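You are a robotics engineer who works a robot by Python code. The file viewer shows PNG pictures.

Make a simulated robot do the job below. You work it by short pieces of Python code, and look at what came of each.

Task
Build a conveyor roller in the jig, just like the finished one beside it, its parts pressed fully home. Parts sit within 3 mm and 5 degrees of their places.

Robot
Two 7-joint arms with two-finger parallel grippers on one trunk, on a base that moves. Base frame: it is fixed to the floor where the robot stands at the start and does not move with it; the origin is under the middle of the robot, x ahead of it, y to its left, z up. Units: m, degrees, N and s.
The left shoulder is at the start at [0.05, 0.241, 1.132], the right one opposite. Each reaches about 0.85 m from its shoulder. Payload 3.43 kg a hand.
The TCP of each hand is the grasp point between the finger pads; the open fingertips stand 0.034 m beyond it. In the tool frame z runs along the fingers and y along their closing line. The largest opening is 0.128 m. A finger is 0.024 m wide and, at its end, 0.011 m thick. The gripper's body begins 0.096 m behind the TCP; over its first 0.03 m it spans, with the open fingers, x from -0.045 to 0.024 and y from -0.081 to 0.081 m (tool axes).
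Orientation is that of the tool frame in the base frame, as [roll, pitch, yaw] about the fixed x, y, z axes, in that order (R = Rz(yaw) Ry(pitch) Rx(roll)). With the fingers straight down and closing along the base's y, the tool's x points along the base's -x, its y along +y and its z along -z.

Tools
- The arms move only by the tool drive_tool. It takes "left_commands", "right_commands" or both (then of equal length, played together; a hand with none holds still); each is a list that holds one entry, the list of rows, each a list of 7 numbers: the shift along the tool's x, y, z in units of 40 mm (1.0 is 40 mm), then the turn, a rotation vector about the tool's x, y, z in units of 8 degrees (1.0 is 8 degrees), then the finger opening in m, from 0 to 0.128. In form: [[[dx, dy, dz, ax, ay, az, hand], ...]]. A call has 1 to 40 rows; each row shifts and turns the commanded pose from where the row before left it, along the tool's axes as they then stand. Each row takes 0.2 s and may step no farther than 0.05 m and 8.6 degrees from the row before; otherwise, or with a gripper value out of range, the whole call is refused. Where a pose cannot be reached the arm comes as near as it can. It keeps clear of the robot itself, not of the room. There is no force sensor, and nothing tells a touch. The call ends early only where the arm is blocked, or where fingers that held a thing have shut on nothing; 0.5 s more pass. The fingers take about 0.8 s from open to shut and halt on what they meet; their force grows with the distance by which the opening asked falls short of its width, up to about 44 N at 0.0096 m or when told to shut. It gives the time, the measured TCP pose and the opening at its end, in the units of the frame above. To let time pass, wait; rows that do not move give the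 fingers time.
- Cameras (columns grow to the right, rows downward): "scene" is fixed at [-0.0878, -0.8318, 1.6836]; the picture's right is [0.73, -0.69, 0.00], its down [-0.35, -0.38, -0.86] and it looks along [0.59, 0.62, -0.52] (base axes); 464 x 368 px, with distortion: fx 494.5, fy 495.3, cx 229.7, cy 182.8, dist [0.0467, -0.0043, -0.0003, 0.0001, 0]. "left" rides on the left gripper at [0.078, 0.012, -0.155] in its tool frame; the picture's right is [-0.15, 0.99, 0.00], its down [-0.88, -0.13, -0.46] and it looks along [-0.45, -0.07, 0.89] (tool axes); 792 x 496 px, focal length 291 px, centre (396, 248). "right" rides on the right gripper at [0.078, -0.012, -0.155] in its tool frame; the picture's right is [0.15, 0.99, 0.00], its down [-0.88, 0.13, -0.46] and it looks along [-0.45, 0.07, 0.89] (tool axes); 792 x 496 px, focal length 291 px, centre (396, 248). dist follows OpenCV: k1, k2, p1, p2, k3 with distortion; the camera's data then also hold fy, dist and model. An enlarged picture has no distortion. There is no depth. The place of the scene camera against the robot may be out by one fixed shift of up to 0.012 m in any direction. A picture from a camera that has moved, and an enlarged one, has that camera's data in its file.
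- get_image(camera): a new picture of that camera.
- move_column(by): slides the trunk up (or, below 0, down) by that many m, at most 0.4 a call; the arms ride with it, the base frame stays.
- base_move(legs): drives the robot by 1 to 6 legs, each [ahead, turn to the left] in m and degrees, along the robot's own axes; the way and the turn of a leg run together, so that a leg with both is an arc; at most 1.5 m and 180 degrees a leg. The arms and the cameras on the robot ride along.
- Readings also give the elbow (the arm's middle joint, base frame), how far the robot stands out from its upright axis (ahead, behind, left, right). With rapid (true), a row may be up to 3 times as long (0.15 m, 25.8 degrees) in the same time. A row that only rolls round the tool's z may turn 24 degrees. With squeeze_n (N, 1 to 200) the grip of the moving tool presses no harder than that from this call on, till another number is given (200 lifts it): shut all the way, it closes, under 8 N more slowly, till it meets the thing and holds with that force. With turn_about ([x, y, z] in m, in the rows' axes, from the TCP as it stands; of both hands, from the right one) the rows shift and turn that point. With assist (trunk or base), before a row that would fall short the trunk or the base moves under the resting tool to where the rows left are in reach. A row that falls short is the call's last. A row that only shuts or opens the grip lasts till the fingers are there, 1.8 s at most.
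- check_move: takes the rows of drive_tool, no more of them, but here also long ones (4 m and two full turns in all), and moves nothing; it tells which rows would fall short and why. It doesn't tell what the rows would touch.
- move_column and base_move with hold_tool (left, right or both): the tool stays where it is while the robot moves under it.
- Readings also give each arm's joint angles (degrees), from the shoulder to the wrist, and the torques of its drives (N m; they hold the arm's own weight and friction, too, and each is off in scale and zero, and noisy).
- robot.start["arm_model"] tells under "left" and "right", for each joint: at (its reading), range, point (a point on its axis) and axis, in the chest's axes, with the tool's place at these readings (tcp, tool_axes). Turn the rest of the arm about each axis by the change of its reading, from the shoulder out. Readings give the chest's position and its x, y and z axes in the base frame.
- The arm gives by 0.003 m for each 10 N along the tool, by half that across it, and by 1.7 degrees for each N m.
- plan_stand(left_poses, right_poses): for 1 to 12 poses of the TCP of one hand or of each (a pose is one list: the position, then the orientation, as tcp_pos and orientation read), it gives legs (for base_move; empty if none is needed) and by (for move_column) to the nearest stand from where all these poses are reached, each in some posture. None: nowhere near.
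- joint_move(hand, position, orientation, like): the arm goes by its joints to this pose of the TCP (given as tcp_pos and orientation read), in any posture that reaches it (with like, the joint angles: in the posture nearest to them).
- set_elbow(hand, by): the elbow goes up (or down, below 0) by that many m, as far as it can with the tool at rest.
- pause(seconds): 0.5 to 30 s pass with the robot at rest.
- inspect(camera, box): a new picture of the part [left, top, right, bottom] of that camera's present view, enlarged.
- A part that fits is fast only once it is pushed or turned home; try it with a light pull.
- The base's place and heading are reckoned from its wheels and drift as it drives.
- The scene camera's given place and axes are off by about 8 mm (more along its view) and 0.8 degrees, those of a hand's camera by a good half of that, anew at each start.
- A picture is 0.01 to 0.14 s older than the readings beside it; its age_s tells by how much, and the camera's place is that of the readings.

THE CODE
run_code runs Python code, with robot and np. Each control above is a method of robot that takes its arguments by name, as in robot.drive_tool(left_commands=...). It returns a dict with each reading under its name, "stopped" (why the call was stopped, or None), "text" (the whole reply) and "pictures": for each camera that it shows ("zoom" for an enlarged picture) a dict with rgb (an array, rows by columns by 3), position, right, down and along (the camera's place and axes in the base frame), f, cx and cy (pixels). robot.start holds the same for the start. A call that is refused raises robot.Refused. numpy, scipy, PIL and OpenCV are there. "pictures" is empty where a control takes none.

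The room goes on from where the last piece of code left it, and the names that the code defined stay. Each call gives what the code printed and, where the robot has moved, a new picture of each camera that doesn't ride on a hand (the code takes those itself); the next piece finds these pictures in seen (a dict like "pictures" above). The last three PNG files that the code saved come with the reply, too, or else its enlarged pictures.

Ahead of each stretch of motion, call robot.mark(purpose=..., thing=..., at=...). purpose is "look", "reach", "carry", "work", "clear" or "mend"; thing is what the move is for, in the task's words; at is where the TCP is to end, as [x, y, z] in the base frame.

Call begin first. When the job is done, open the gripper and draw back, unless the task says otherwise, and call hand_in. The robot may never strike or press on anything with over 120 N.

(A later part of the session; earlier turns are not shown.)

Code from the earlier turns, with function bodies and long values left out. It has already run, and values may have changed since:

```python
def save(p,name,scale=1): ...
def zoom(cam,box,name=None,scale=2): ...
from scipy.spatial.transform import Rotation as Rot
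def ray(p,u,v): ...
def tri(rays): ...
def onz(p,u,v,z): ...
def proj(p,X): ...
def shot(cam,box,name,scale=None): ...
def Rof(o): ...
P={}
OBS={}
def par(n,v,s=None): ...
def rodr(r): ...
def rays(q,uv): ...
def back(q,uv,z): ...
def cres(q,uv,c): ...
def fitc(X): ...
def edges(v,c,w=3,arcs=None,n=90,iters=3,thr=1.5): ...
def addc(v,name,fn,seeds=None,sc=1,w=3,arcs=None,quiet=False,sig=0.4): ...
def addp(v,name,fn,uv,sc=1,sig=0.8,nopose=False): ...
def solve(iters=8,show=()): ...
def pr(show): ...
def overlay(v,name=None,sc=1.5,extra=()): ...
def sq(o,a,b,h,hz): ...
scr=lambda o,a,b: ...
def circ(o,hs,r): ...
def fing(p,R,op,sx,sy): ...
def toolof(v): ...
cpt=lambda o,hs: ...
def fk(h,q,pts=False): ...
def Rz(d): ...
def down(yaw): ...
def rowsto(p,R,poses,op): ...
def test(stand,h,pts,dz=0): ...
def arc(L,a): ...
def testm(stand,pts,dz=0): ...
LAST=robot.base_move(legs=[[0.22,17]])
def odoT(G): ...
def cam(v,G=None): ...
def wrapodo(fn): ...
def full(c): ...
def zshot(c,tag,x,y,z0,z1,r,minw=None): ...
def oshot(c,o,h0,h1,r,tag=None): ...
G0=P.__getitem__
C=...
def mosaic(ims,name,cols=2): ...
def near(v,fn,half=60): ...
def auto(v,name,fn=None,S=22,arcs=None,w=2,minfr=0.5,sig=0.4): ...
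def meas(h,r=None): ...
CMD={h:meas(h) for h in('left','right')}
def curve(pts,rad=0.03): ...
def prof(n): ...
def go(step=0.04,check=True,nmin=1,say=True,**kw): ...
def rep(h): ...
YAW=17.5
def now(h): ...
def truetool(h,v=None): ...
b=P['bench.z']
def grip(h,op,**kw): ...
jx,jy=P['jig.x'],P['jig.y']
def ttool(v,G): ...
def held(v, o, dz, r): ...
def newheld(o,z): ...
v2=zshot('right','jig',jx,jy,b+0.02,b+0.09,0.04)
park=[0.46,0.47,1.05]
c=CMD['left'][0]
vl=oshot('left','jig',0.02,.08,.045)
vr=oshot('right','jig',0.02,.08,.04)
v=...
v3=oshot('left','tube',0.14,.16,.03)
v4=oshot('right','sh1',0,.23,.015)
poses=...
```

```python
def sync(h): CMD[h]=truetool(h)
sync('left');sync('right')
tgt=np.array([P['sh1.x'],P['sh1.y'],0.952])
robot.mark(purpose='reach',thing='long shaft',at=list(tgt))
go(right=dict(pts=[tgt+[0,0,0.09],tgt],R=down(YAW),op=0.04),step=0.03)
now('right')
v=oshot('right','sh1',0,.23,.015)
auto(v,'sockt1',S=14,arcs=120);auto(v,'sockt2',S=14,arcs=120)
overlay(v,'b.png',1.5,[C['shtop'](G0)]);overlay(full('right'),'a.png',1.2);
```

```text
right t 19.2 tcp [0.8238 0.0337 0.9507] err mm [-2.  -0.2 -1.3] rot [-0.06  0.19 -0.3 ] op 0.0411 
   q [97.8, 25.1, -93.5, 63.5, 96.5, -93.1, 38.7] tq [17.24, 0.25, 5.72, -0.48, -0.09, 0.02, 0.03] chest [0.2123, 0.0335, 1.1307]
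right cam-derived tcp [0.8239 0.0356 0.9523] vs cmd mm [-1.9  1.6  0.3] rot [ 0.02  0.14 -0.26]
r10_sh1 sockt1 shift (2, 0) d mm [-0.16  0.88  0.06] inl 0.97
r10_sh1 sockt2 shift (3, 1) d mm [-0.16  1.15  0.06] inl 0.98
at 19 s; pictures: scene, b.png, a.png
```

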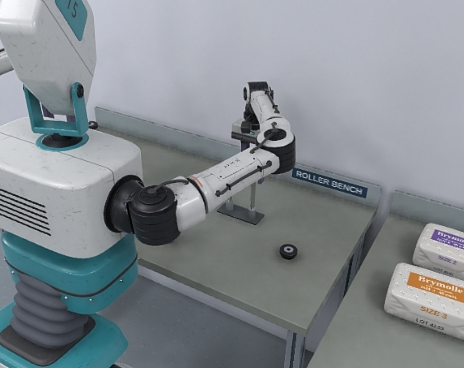

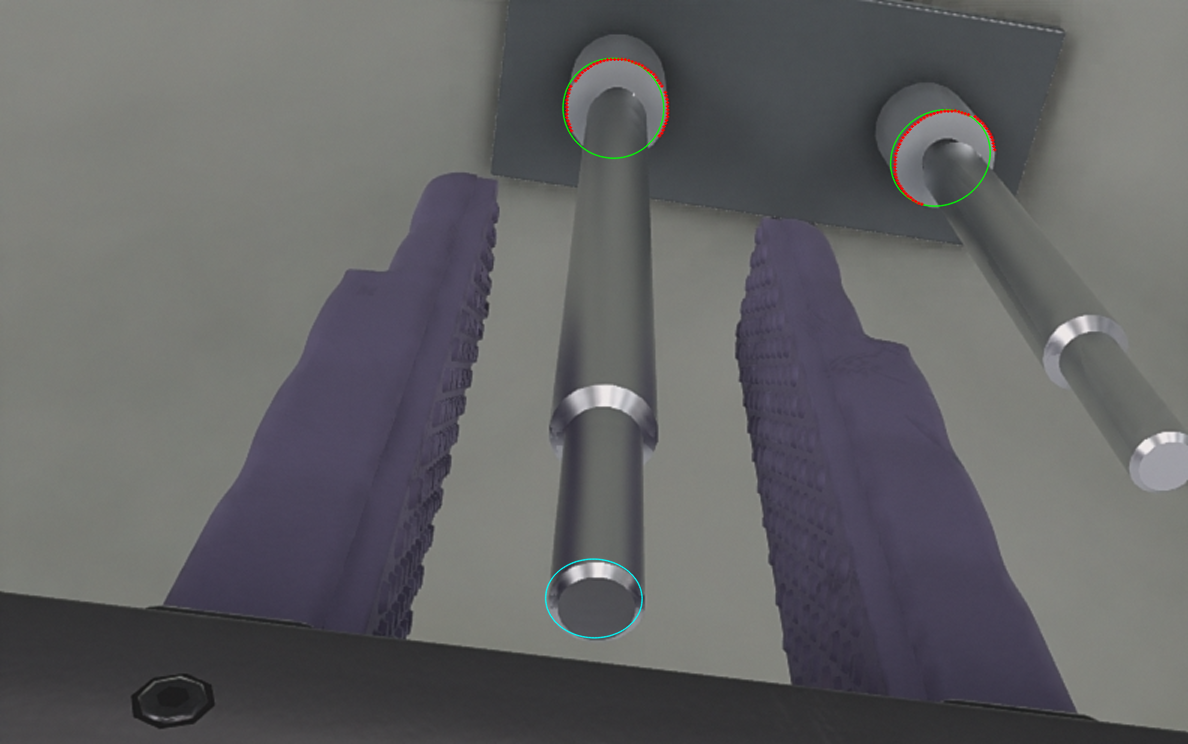

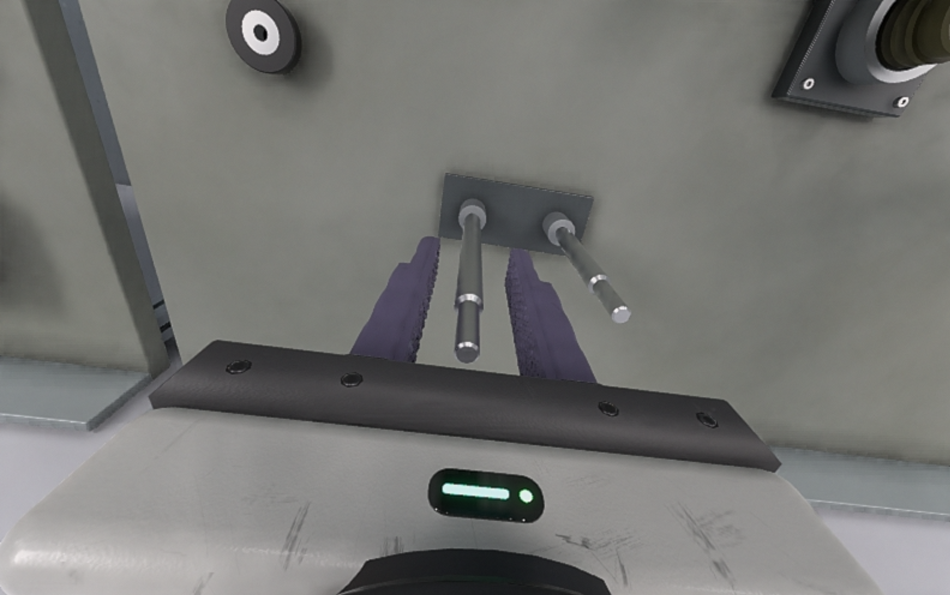

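```python
auto(v,'shtop',S=6)
solve(show=['sh1','right.'])
p,R=truetool('right');d=np.array([P['sh1.x'],P['sh1.y'],p[2]])-p;print('shift mm',d*1000,np.degrees(Rot.from_matrix(R@down(YAW).T).as_rotvec()))
go(right=dict(pts=[CMD['right'][0]+d],op=0.022),nmin=1)
grip('right',0.0)
now('right')
v=oshot('right','sh1',0,.23,.015)
auto(v,'sockt1',S=14,arcs=120);auto(v,'sockt2',S=14,arcs=120)
overlay(v,'b.png',1.5,[C['shtop'](G0)]);
```

```text
r10_sh1 shtop shift (2, 2) d mm [ 0.17  0.44 -0.04] inl 0.67
chi2 200.1 obs 123
  big ('s_cap', 'bot') 17.5 [-1.075  -0.8239]
sh1.x=825.77(0.58) sh1.y=34.05(0.34) sh1t.x=825.90(0.58) sh1t.y=33.98(0.33)
right.f=0.99(0.71) right.r0=-0.37(0.06) right.r1=-0.16(0.05) right.r2=0.03(0.05) right.t0=1.56(0.25) right.t1=4.40(0.52) right.t2=-8.62(0.68)
shift mm [ 1.8615 -1.1224  0.    ] [-0.099   0.0755 -0.2564]
right t 20.0 tcp [0.8255 0.032  0.9523] err mm [-2.2 -0.8  0.3] rot [-0.06  0.19 -0.3 ] op 0.0224 
   q [97.8, 25.1, -93.4, 62.9, 96.4, -93.2, 38.1] tq [16.72, -0.63, 5.63, -0.6, -0.08, -0.02, 0.03] chest [0.2123, 0.0336, 1.1308]
right t 20.6 tcp [0.8254 0.0324 0.9523] err mm [-2.3 -0.4  0.3] rot [-0.06  0.19 -0.3 ] op 0.0135 
   q [97.8, 25.1, -93.4, 62.9, 96.4, -93.2, 38.1] tq [16.69, -0.52, 5.49, -0.63, -0.12, -0.14, 0.07] chest [0.2123, 0.0336, 1.1307]
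right cam-derived tcp [0.8267 0.0334 0.9516] vs cmd mm [-1.   0.6 -0.4] rot [-0.05  0.29 -0.28]
r12_sh1 sockt1 shift (0, 0) d mm [-0.19 -0.02  0.  ] inl 0.95
r12_sh1 sockt2 shift (0, 0) d mm [-0.12 -0.06 -0.  ] inl 0.95
at 21 s; pictures: scene, b.png
```

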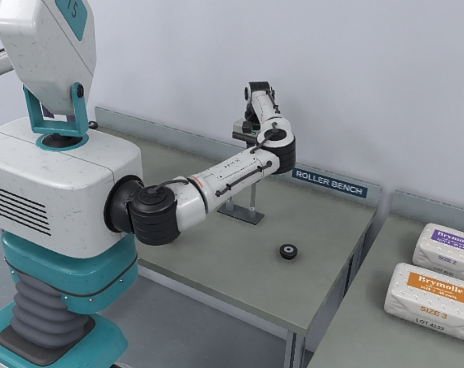

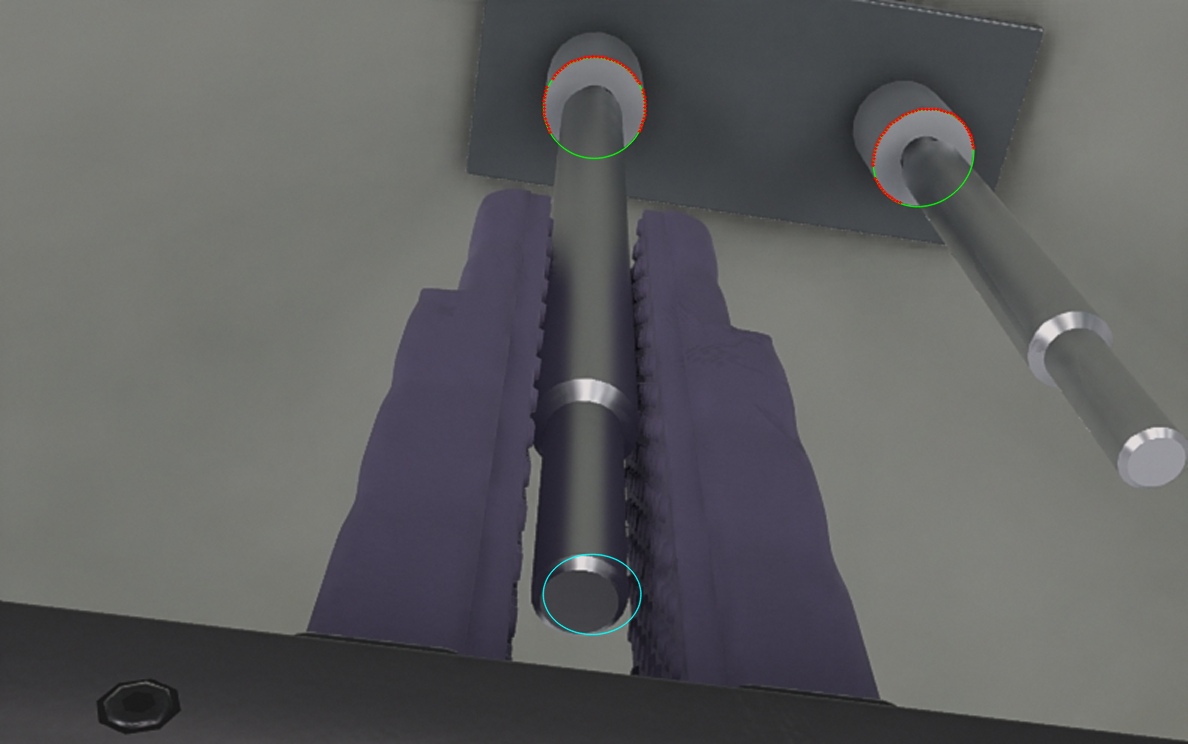

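```python
jx,jy=P['jh.x'],P['jh.y']
robot.mark(purpose='carry',thing='long shaft into the drive hub',at=[jx,jy,0.964])
c=CMD['right'][0]
go(right=dict(pts=[c+[0,0,0.103],[0.73,0.085,1.055],[jx+0.001,jy-0.0004,1.055],[jx+0.001,jy-0.0004,1.03]],rad=[0.045,0.06,0.022]),step=0.03)
```

```text
right t 24.7 tcp [0.5709 0.2491 1.03  ] err mm [-2.3 -1.1  0. ] rot [-0.06  0.19 -0.3 ] op 0.0135 
   q [108.9, -5.3, -87.9, 74.0, 108.2, -95.4, 80.9] tq [14.49, 2.83, 6.4, -2.49, -0.05, -0.07, -0.01] chest [0.2124, 0.0336, 1.1304]
at 25 s; pictures: scene
```

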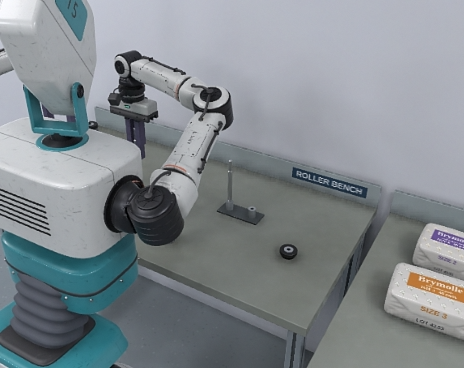

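```python
now('right')
newheld('hs',0.166)
vr=zshot('right','jig',jx,jy,b+0.03,b+0.12,0.04);vr2=zshot('right','top',jx,jy,b+0.2,b+0.31,0.01)
vl=zshot('left','jig',jx,jy,b+0.03,b+0.14,0.035)
ex=[held(vr,'hs',[0.001],'d.jr')(G0),held(vr,'hs',[0.2225],'d.jr')(G0),held(vr,'hs',[0.037],'d.shR')(G0),C['jfun'](G0),C['jigR'](G0)]
overlay(vr,'a.png',1.5,ex);overlay(vl,'b.png',1.5,ex);mosaic([overlay(vr2,None,0.9,ex),overlay(full('left'),None,0.9,ex)],'c.png')
```

```text
right cam-derived tcp [0.5719 0.2525 1.0292] vs cmd mm [-1.3  2.3 -0.8] rot [-0.12  0.14 -0.31]
at 25 s; pictures: a.png, b.png, c.png
```

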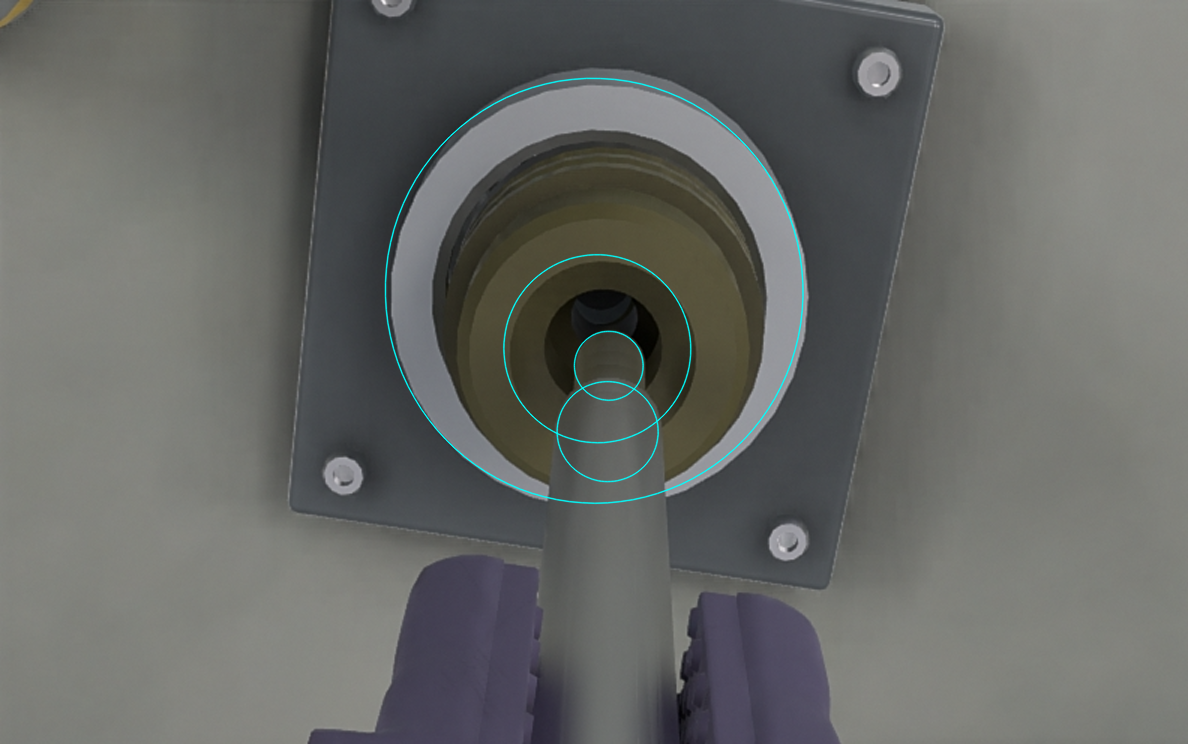

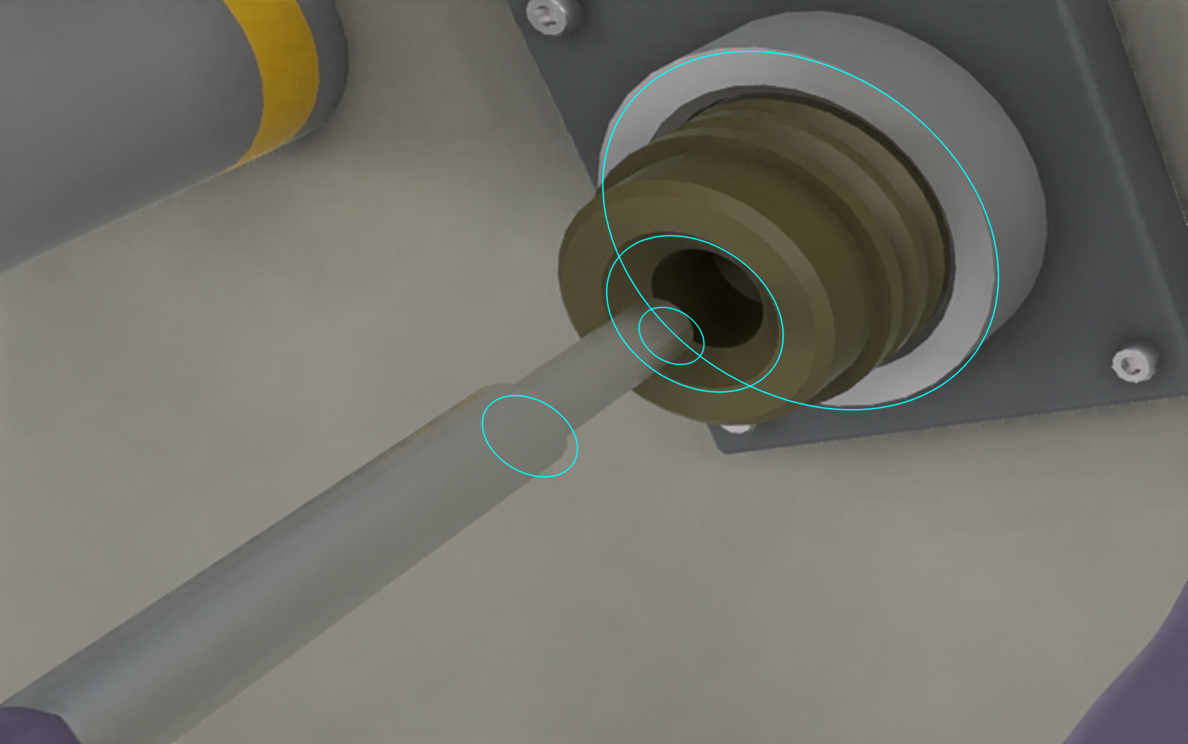

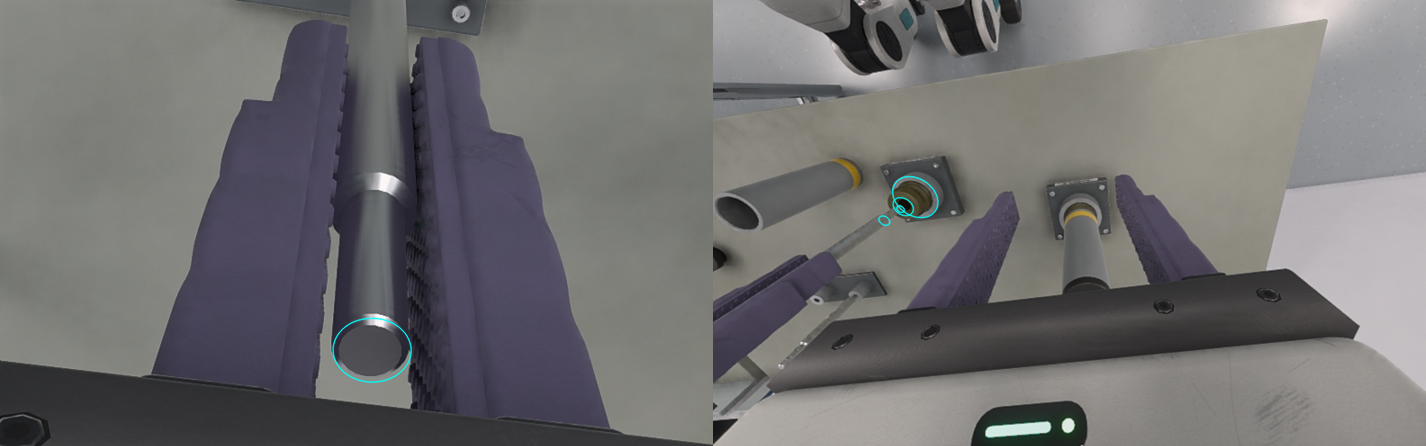

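```python
for v in (vl,vr): auto(v,'jfun',S=10,arcs=115);auto(v,'jigR',S=10,arcs=100)
tip=held(vr,'hs',[0.001],'d.jr')
auto(vr,'tip',tip,S=3,arcs=80)
addc(vl,'tip',tip,[(640,302),(660,298),(680,306),(692,322),(692,338)],1.5,w=2,arcs=near(vl,tip,80))
auto(vr2,'top',held(vr,'hs',[0.2222],'d.jr'),S=8)
solve(show=['hs','jh','jig'])
X=np.array(held(vr,'hs',[0],'d.jr')(G0)[:3]);X2=np.array(held(vr,'hs',[0.22],'d.jr')(G0)[:3])
T=np.array([P['jh.x'],P['jh.y'],P['bench.z']+0.0744]);print((X-T)*1000,(X2-T)*1000)
print(truetool('right')[0],CMD['right'][0])
mosaic([overlay(v,sc=0.8) for v in (vl,vr,vr2)],'a.png')
```

```text
l13_jig jfun shift (-3, -3) d mm [-0.63 -0.69 -0.01] inl 1.02
l13_jig jigR shift (-3, -3) d mm [-0.64 -0.74 -0.01] inl 0.95
r13_jig jfun shift (4, 5) d mm [ 0.5   1.17 -0.01] inl 1.02
r13_jig jigR shift (3, 5) d mm [ 0.54  1.18 -0.03] inl 0.97
r13_jig tip shift (1, 0) d mm [-0.11  0.2   0.06] inl 1.01
l13_jig tip [0.5699 0.2507 0.8642 0.0049] inl 1.00
r13_top top shift (-2, -4) d mm [-0.35 -0.44 -0.  ] inl 0.57
chi2 213.5 obs 132
  big ('s_cap', 'bot') 18.3 [-1.1121 -0.8538]
hs.sx=0.92(1.12) hs.sy=-1.90(0.83) hs.x=0.14(0.51) hs.y=0.13(0.15) hs.z=166.12(0.55)
jh.x=572.16(0.50) jh.y=250.65(0.24)
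jig.x=572.39(0.50) jig.y=249.81(0.23) jig.yaw=16.71(0.16)
[-1.3287  0.658   8.0216] [ -0.6138   1.0442 228.0206]
[0.5716 0.2519 1.0291] [0.5732 0.2502 1.03  ]
at 25 s; pictures: a.png
```

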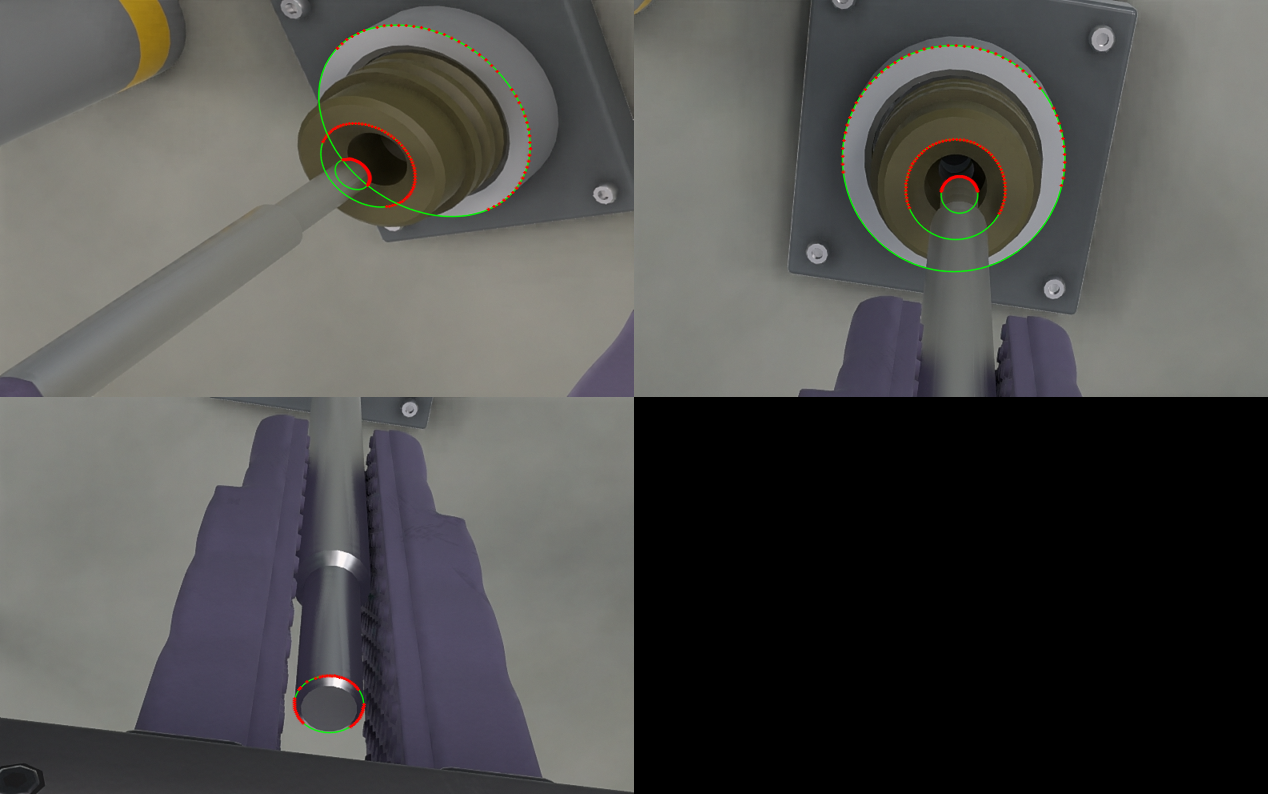

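```python
def jac(h,q):
    T,R=fk(h,q);J=np.zeros((6,7))
    for i in range(7):
        q2=list(q);q2[i]+=0.01;T2,R2=fk(h,q2);J[:3,i]=(T2-T)/np.radians(0.01);J[3:,i]=Rot.from_matrix(R2@R.T).as_rotvec()/np.radians(0.01)
    return J
def force(h,ref):
    J=jac(h,LAST[h+'_joint angles']);dt=np.array(LAST[h+'_joint torques'])-ref[h+'_joint torques']
    W=np.diag([1,1,1.5,1.5,4,4,4]);F=np.linalg.lstsq(W@J[:3].T,W@dt,rcond=None)[0];print('   force by hand (robot axes) N',F.round(1));return F
REF=LAST
c=CMD['right'][0]+[0.0014,-0.0013,0]
go(right=dict(pts=[c+[0,0,-0.008],c+[0,0,-0.038]],rad=0.003),step=0.01);force('right',REF)
if meas('right')[0][2]-CMD['right'][0][2]<0.003:
    go(right=dict(pts=[c+[0,0,-0.0647]]),step=0.007);force('right',REF)
now('right')
vl=zshot('left','jig',jx,jy,b+0.03,b+0.14,0.035);overlay(vl,'b.png',1.2);
```

```text
right t 26.1 tcp [0.5734 0.2491 0.9899] err mm [-1.2  0.2 -2.1] rot [ 0.01  0.32 -0.3 ] op 0.0135 
   q [105.7, -4.3, -91.3, 77.1, 106.0, -91.1, 81.8] tq [14.95, 1.54, 7.04, -2.12, -0.07, -0.09, 0.08] chest [0.2124, 0.0345, 1.131]
   force by hand (robot axes) N [-0.6  0.4  1.1]
right t 27.6 tcp [0.5735 0.2501 0.9644] err mm [-1.1  1.2 -0.9] rot [-0.09  0.29 -0.3 ] op 0.0135 
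   q [103.2, -4.4, -92.8, 78.2, 103.9, -89.1, 82.4] tq [15.37, 2.23, 6.7, -1.5, -0.15, 0.07, 0.04] chest [0.2123, 0.0345, 1.131]
   force by hand (robot axes) N [-0.2  0.6  0.7]
right cam-derived tcp [0.5746 0.2503 0.9654] vs cmd mm [-0.   1.4  0.1] rot [-0.13  0.24 -0.36]
at 28 s; pictures: scene, b.png
```

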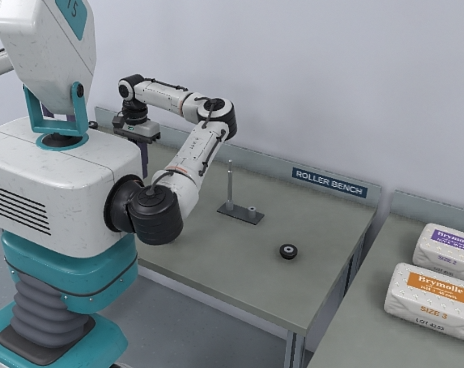

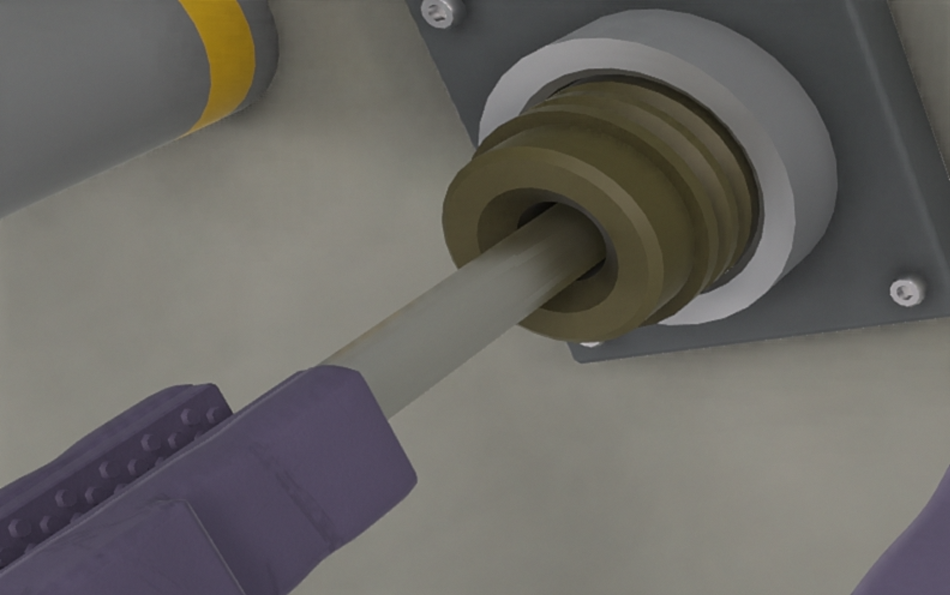

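```python
REF=LAST
robot.mark(purpose='work',thing='press the long shaft home',at=[jx,jy,0.964])
c=CMD['right'][0].copy()
go(right=dict(pts=[c+[-0.001,0,-0.008]]),step=0.004);force('right',REF)
now('right')
vr=zshot('right','jig',jx,jy,b+0.03,b+0.12,0.04);vr2=zshot('right','top',jx,jy,b+0.14,b+0.25,0.01)
auto(vr,'jigR',S=10,arcs=100);auto(vr,'jigr',S=10,arcs=80)
par('jh2.x',P['jig.x']);par('jh2.y',P['jig.y']);C['jfun']=circ('jh2',['d.hubseat','d.hubh'],'d.hubfun')
auto(vr,'jfun',S=10,arcs=100)
auto(vr2,'top',held(vr,'hs',[0.2222],'d.jr'),S=12);del OBS[(vr2,'top')]
solve(show=['jh','jig']);print(truetool('right')[0])
mosaic([overlay(v,sc=0.8,extra=[held(vr,'hs',[0.2222],'d.jr')(G0)]) for v in (vr,vr2)],'a.png')
```

```text
right t 28.5 tcp [0.5734 0.2494 0.9632] err mm [-0.2  0.5  5.9] rot [ 0.22 -0.04 -0.3 ] op 0.0135 
   q [103.0, -4.0, -92.9, 78.9, 103.4, -88.6, 82.9] tq [8.91, 0.83, 2.64, -0.46, -0.26, 0.28, 0.04] chest [0.2117, 0.0332, 1.1318]
   force by hand (robot axes) N [  0.3   1.1 -15.7]
right cam-derived tcp [0.5722 0.2496 0.9638] vs cmd mm [-1.4  0.7  6.5] rot [ 0.19  0.04 -0.42]
r16_jig jigR shift (2, -3) d mm [-0.85  0.11 -0.05] inl 0.96
r16_jig jigr shift (2, -3) d mm [-0.89  0.09 -0.08] inl 1.01
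r16_jig jfun shift (1, -1) d mm [-0.4  -0.   -0.03] inl 1.00
r16_top top shift (0, 0) d mm [-0.02  0.05 -0.01] inl 0.70
chi2 217.3 obs 135
  big ('s_cap', 'bot') 18.7 [-1.1261 -0.8651]
jh.x=572.11(0.50) jh.y=250.66(0.23) jh2.x=572.74(0.50) jh2.y=249.72(0.24)
jig.x=572.34(0.50) jig.y=249.81(0.23) jig.yaw=16.71(0.16)
[0.5727 0.2495 0.964 ]
at 29 s; pictures: scene, a.png
```

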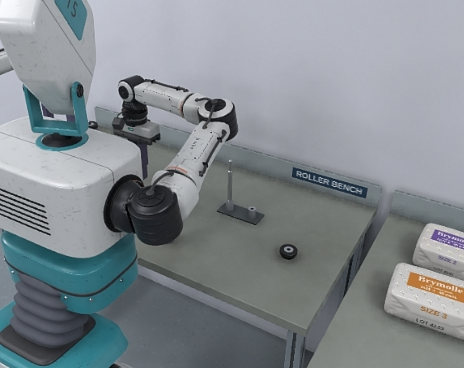

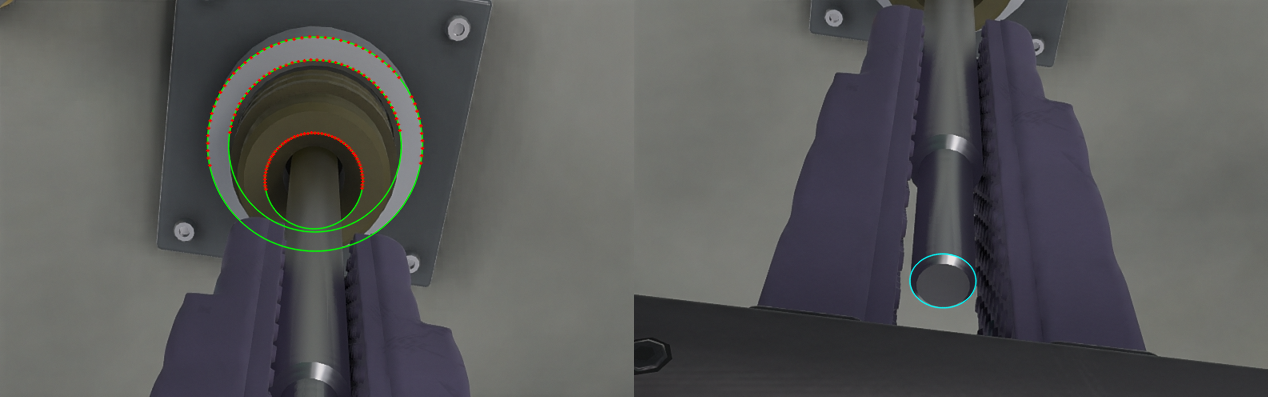

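```python
tx,ty=P['tube.x'],P['tube.y']
robot.mark(purpose='clear',thing='long shaft',at=[jx,jy,0.964])
c=CMD['right'][0].copy()
go(right=dict(pts=[c+[0,0,0.0065]],op=0.045),nmin=2)
print(LAST['chest position'])
robot.mark(purpose='reach',thing='roller tube',at=[tx,ty,0.90])
go(right=dict(pts=[[c[0],c[1],1.105],[tx+0.001,ty,1.105],[tx+0.001,ty,0.995]],rad=[0.035,0.06],op=0.08),step=0.035)
```

```text
right t 29.5 tcp [0.5729 0.2498 0.9629] err mm [-0.7  0.9 -0.9] rot [ 0.25 -0.13 -0.3 ] op 0.0452 
   q [103.1, -4.0, -92.8, 79.2, 103.3, -88.6, 83.2] tq [13.96, 1.97, 6.28, -1.21, -0.06, 0.03, 0.04] chest [0.2125, 0.0339, 1.1317]
[0.2125, 0.0339, 1.1317]
right t 32.7 tcp [0.5636 0.1226 0.9918] err mm [-2.  -0.  -3.2] rot [ 0.16 -0.16 -0.3 ] op 0.0795 
   q [105.3, 18.6, -88.2, 107.4, 105.6, -91.8, 89.7] tq [12.43, 0.87, 6.2, -1.24, -0.03, 0.02, 0.05] chest [0.2125, 0.0339, 1.1317]
at 33 s; pictures: scene
```

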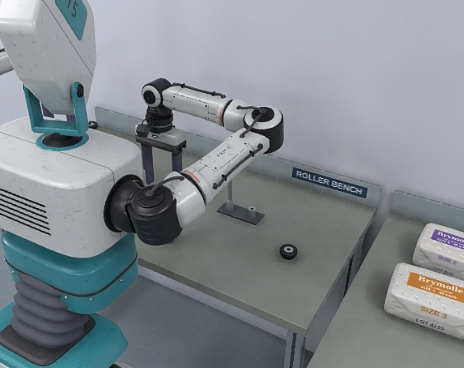

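```python
now('right')
par('js.x',P['jig.x']);par('js.y',P['jig.y']);par('d.jshaft',0.241)
C['shtop']=circ('js',['d.jshaft',-0.001],'d.jr')
v1=oshot('right','tube',0,.16,.03);v2=oshot('right','jig',0.02,.08,.04);v3=oshot('right','js',0.2,.245,.01);v4=oshot('scene','js',0.19,.245,.03)
auto(v1,'tubeR',S=14);auto(v1,'tband1',S=10,arcs=55);auto(v2,'jigR',S=10,arcs=100);auto(v2,'jfun',S=10,arcs=100)
mosaic([overlay(v,sc=0.8,extra=[C['shtop'](G0)]) for v in (v1,v2,v3,full('right'))],'a.png');overlay(v4,'b.png',2,[C['shtop'](G0)]);
```

```text
right cam-derived tcp [0.5652 0.125  0.9913] vs cmd mm [-0.4  2.3 -3.7] rot [ 0.11 -0.03 -0.39]
r18_tube tubeR shift (3, 2) d mm [ 0.2   0.66 -0.05] inl 0.93
r18_tube tband1 shift (2, -6) d mm [-2.29 -0.39 -0.61] inl 0.94
r18_jig jigR shift (2, 2) d mm [ 0.27  0.57 -0.04] inl 0.72
r18_jig jfun shift (2, 3) d mm [ 0.27  0.57 -0.06] inl 0.80
at 33 s; pictures: a.png, b.png
```

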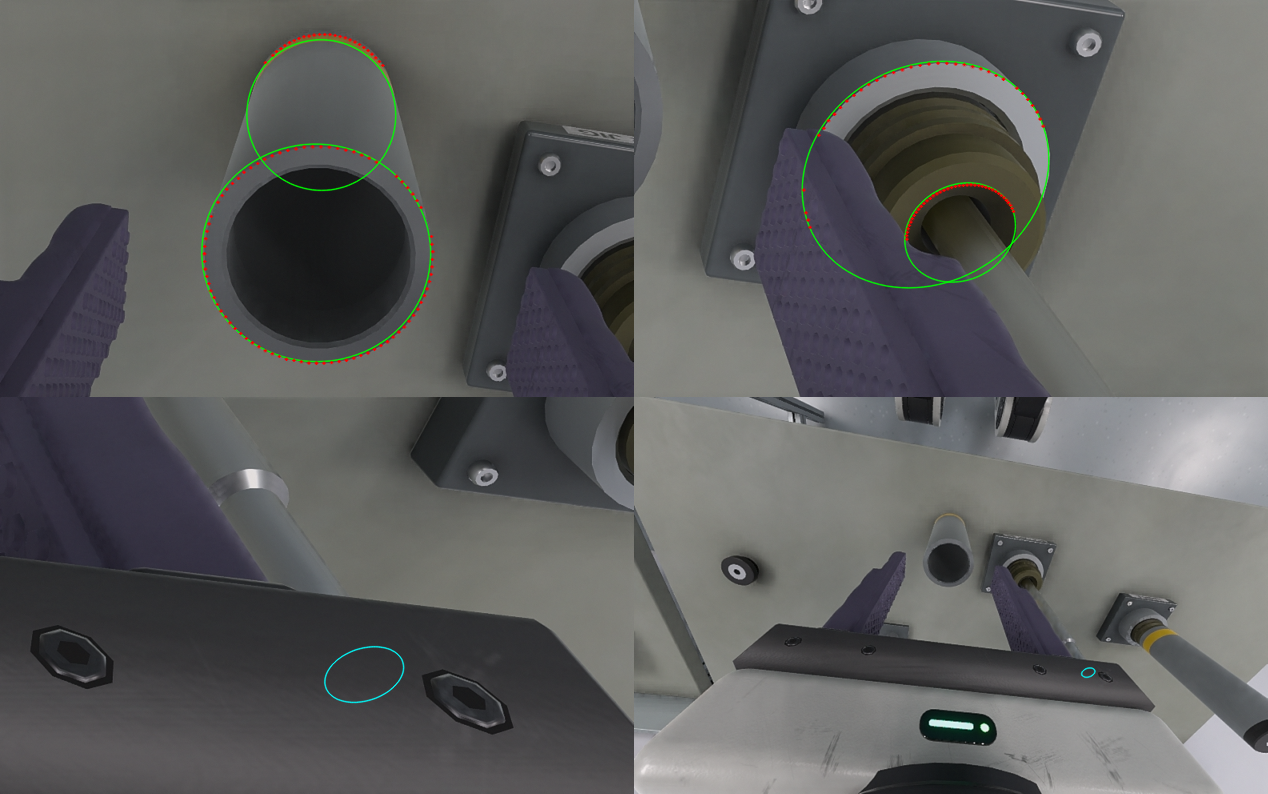

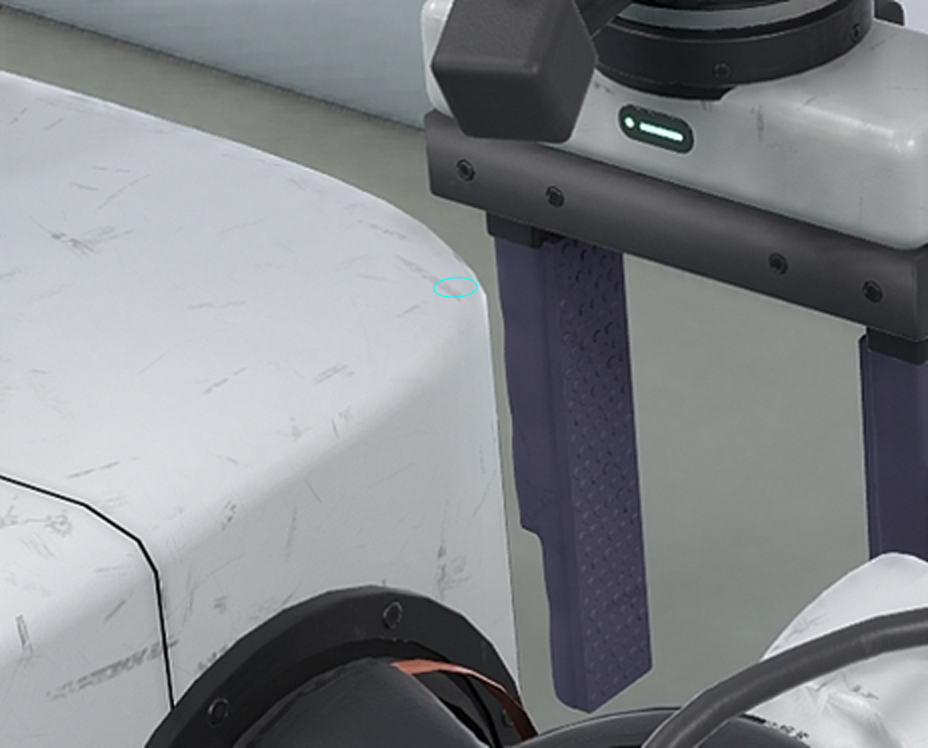

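```python
del OBS[(v1,'tband1')];del OBS[(v2,'jigR')];del OBS[(v2,'jfun')]
auto(v1,'tband0',S=3,arcs=50)
v5=oshot('right','cap',0,.02,.03);auto(v5,'cring',S=14)
solve(show=['tube','cap'])
p,R=truetool('right');e=p-CMD['right'][0];print(e,np.degrees(Rot.from_matrix(R@down(YAW).T).as_rotvec()))
tgt=np.array([P['tube.x'],P['tube.y'],0.902])-e
go(right=dict(pts=[tgt+[0,0,0.07],tgt],op=0.066),step=0.03)
now('right')
v1=oshot('right','tube',0,.16,.03);auto(v1,'tubeR',S=10,arcs=70);auto(v1,'tband0',S=3,arcs=45)
solve(show=['tube']);p,R=truetool('right');print(np.array([P['tube.x'],P['tube.y'],0.902])-p)
overlay(v1,'a.png',1.5);
```

```text
r18_tube tband0 shift (2, 1) d mm [0.15 0.67 0.04] inl 1.01
r18_cap cring shift (4, -1) d mm [-0.48  0.71 -0.  ] inl 1.00
chi2 222.6 obs 138
  big ('s_cap', 'bot') 18.3 [-1.1109 -0.8532]
tube.x=564.62(0.50) tube.y=122.70(0.24)
cap.x=771.72(0.59) cap.y=-162.65(0.36)
[-0.0006  0.0018 -0.0036] [ 0.095  -0.0508 -0.3428]
right t 34.0 tcp [0.5634 0.1182 0.9039] err mm [-1.9 -2.7 -1.7] rot [ 0.06 -0.19 -0.5 ] op 0.0662 
   q [97.8, 19.4, -96.4, 111.3, 95.3, -83.8, 91.7] tq [12.47, 0.76, 6.39, -0.64, -0.11, 0.03, 0.02] chest [0.2125, 0.0338, 1.1314]
right cam-derived tcp [0.5651 0.1196 0.9032] vs cmd mm [-0.1 -1.3 -2.4] rot [ 0.12 -0.17 -0.3 ]
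r19_tube tubeR shift (1, 3) d mm [ 0.31  0.37 -0.14] inl 0.88
r19_tube tband0 shift (1, 3) d mm [0.9  0.87 0.15] inl 0.98
chi2 227.0 obs 140
  big ('s_cap', 'bot') 18.6 [-1.1232 -0.8631]
tube.x=564.66(0.50) tube.y=122.74(0.24)
[ 0.      0.0036 -0.0012]
at 34 s; pictures: scene, a.png
```

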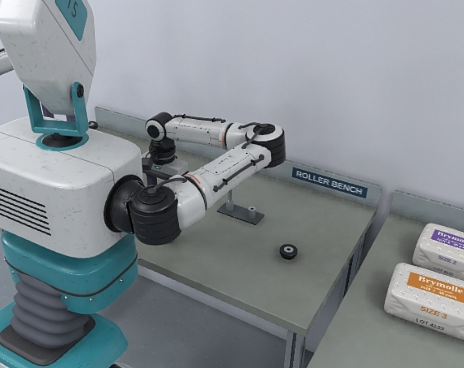

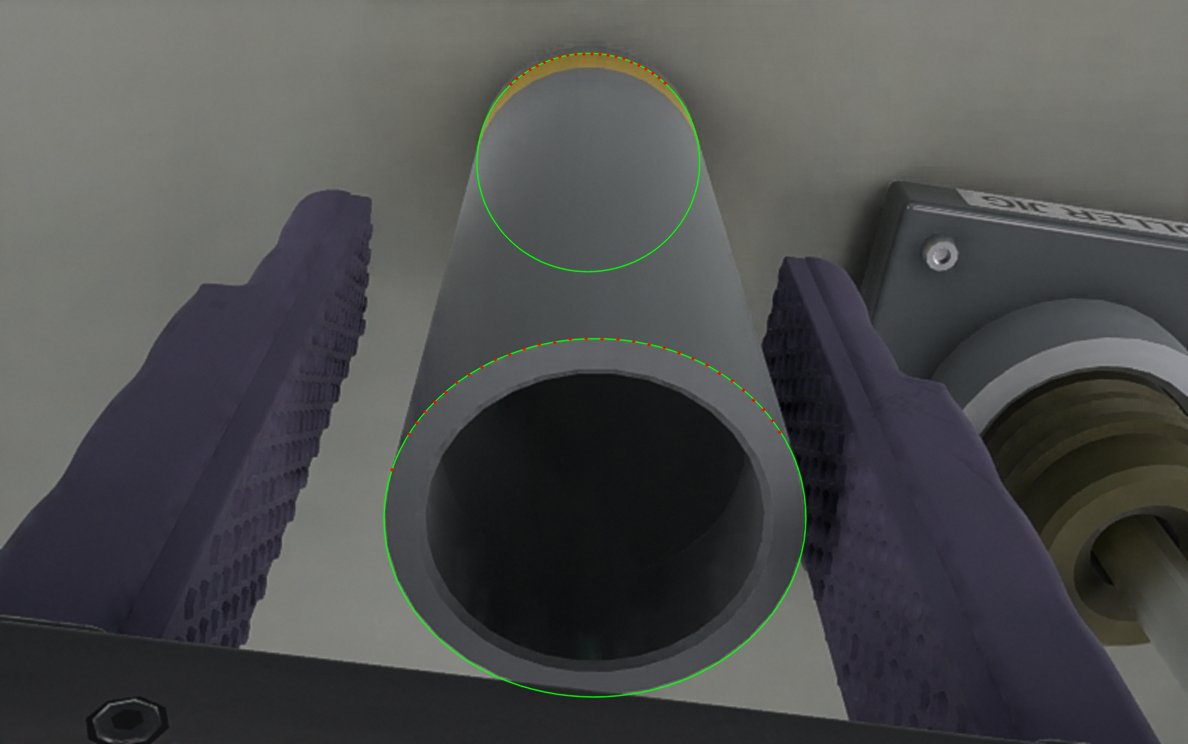

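```python
go(right=dict(pts=[CMD['right'][0]+[0,0.0034,0]],op=0.058),nmin=1)
now('right')
grip('right',0.0)
now('right')
v1=oshot('right','tube',0,.16,.03)
p,R=toolof(v1);newheld('ht',p[2]-P['bench.z'])
auto(v1,'top',held(v1,'ht',['d.tubeL'],'d.R'),S=10,arcs=65);auto(v1,'b0',held(v1,'ht',['d.band0'],'d.R'),S=4,arcs=45);auto(v1,'b1',held(v1,'ht',['d.band1'],'d.R'),S=4,arcs=45)
v2=oshot('right','jig',0.02,.08,.04);auto(v2,'jigR',S=12,arcs=[(130,235)]);auto(v2,'jfun',S=12,arcs=80)
solve(show=['ht']);print(truetool('right')[0],np.array(held(v1,'ht',[0],'d.R')(G0)),np.array(held(v1,'ht',[0.16],'d.R')(G0)))
mosaic([overlay(v,sc=0.8) for v in (v1,v2)],'a.png')
```

```text
right t 34.7 tcp [0.5636 0.1228 0.9021] err mm [-1.7 -1.5 -3.5] rot [ 0.06 -0.19 -0.5 ] op 0.0585 
   q [97.7, 18.4, -96.3, 110.5, 95.3, -83.8, 91.9] tq [12.51, 0.98, 6.46, -0.4, -0.08, 0.01, 0.02] chest [0.2125, 0.0337, 1.1314]
right cam-derived tcp [0.5629 0.1233 0.9047] vs cmd mm [-2.3 -1.  -0.9] rot [ 0.1  -0.16 -0.4 ]
right t 35.9 tcp [0.5635 0.1229 0.9022] err mm [-1.8 -1.4 -3.4] rot [ 0.15 -0.16 -0.5 ] op 0.0494 
   q [97.7, 18.5, -96.3, 110.5, 95.3, -83.8, 91.8] tq [12.69, 0.59, 6.1, -0.76, -0.04, 0.01, 0.04] chest [0.2125, 0.0338, 1.1314]
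right cam-derived tcp [0.5629 0.1234 0.9047] vs cmd mm [-2.3 -0.9 -0.9] rot [ 0.16 -0.14 -0.4 ]
r21_tube top shift (-2, 6) d mm [1.34 0.28 0.19] inl 0.87
r21_tube b0 shift (-2, 2) d mm [ 0.62 -0.27 -0.09] inl 1.02
r21_tube b1 shift (-1, 2) d mm [ 0.6  -0.24 -0.15] inl 1.02
r21_jig jigR shift (2, -1) d mm [-0.24  0.27  0.1 ] inl 0.95
r21_jig jfun shift (2, 0) d mm [-0.14  0.38  0.04] inl 1.01
chi2 237.6 obs 145
  big ('s_cap', 'bot') 18.4 [-1.1138 -0.8556]
ht.sx=-2.45(1.14) ht.sy=1.40(0.89) ht.x=-0.49(0.50) ht.y=-0.40(0.15) ht.z=123.65(0.67)
[0.5631 0.1233 0.9044] [0.5641 0.1234 0.7808 0.0249] [0.5639 0.1233 0.9408 0.0249]
at 36 s; pictures: scene, a.png
```

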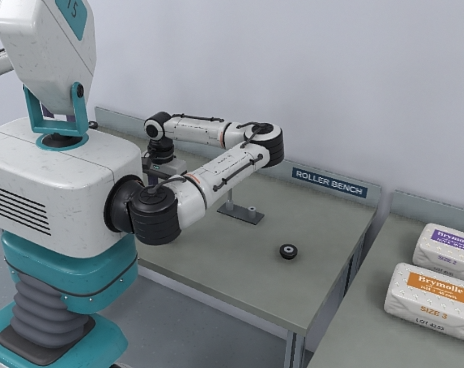

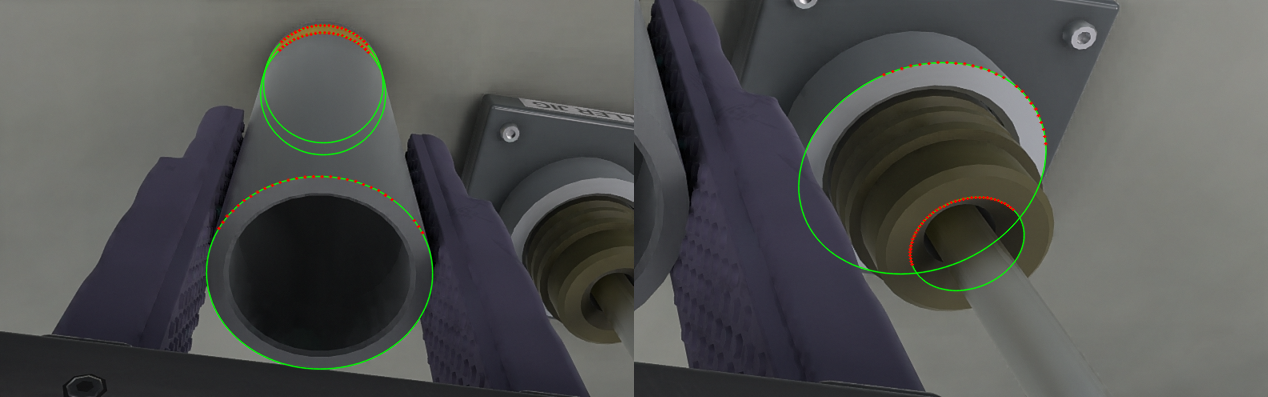

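```python
jx,jy=P['jh2.x'],P['jh2.y']
robot.mark(purpose='carry',thing='roller tube over the shaft onto the drive hub',at=[jx,jy,0.964])
c=CMD['right'][0].copy()
go(right=dict(pts=[[c[0],c[1],1.175],[jx+0.001,jy,1.175],[jx+0.001,jy,1.162]],rad=[0.055,0.012]),step=0.035)
now('right')
overlay(full('right'),'a.png',1.2,[C['shtop'](G0)]);overlay(full('left'),'b.png',1.2,[C['shtop'](G0)]);
```

```text
right t 39.2 tcp [0.5702 0.2502 1.1615] err mm [-3.6  0.3 -0.5] rot [ 0.15 -0.16 -0.5 ] op 0.0494 
   q [125.1, -10.4, -87.1, 54.9, 121.1, -105.8, 71.0] tq [13.16, 5.25, 4.83, -2.87, -0.03, -0.03, 0.02] chest [0.2125, 0.0339, 1.1314]
right cam-derived tcp [0.5719 0.253  1.163 ] vs cmd mm [-1.9  3.1  1. ] rot [ 0.11 -0.21 -0.31]
at 39 s; pictures: scene, a.png, b.png
```

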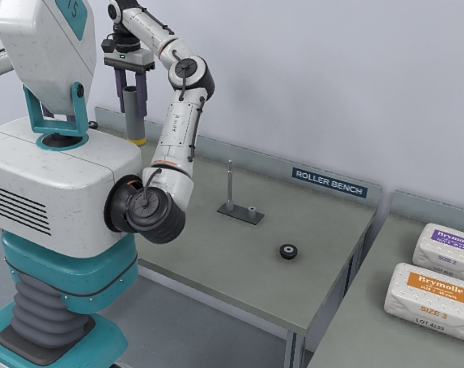

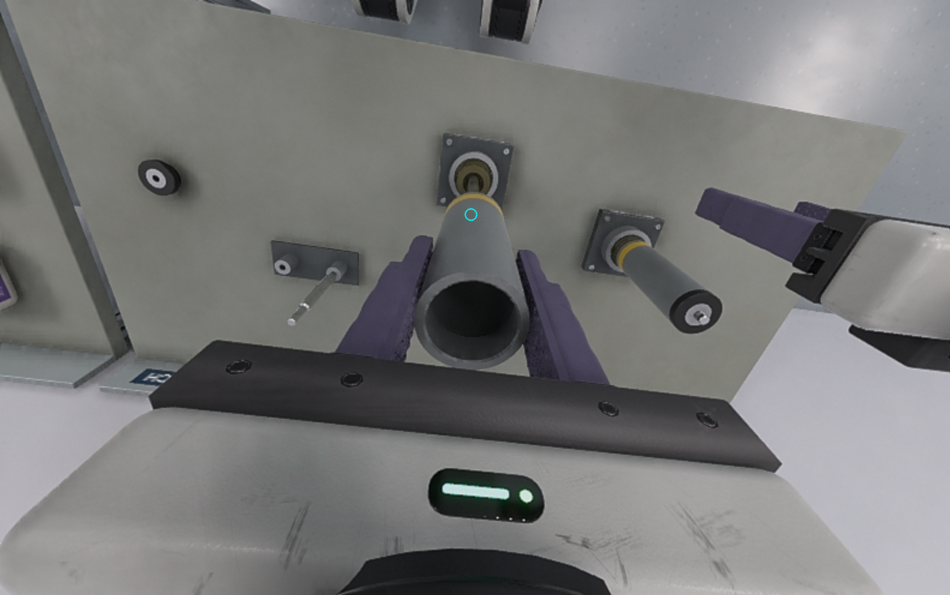

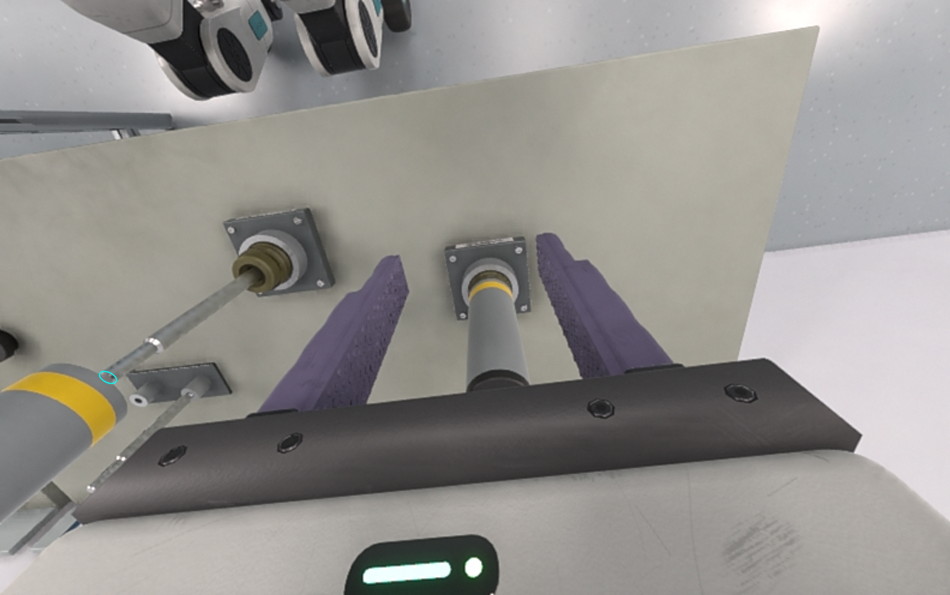

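```python
c=CMD['right'][0].copy()
go(right=dict(pts=[[c[0]+0.0005,c[1],0.987]]),step=0.025)
```

```text
right t 41.6 tcp [0.5718 0.2512 0.9858] err mm [-2.5  1.3 -1.2] rot [ 0.15 -0.16 -0.5 ] op 0.0494 
   q [110.0, -4.9, -97.0, 77.6, 111.2, -86.0, 81.0] tq [14.07, 3.16, 6.02, -1.76, -0.13, 0.04, 0.06] chest [0.2126, 0.034, 1.1316]
at 42 s; pictures: scene
```

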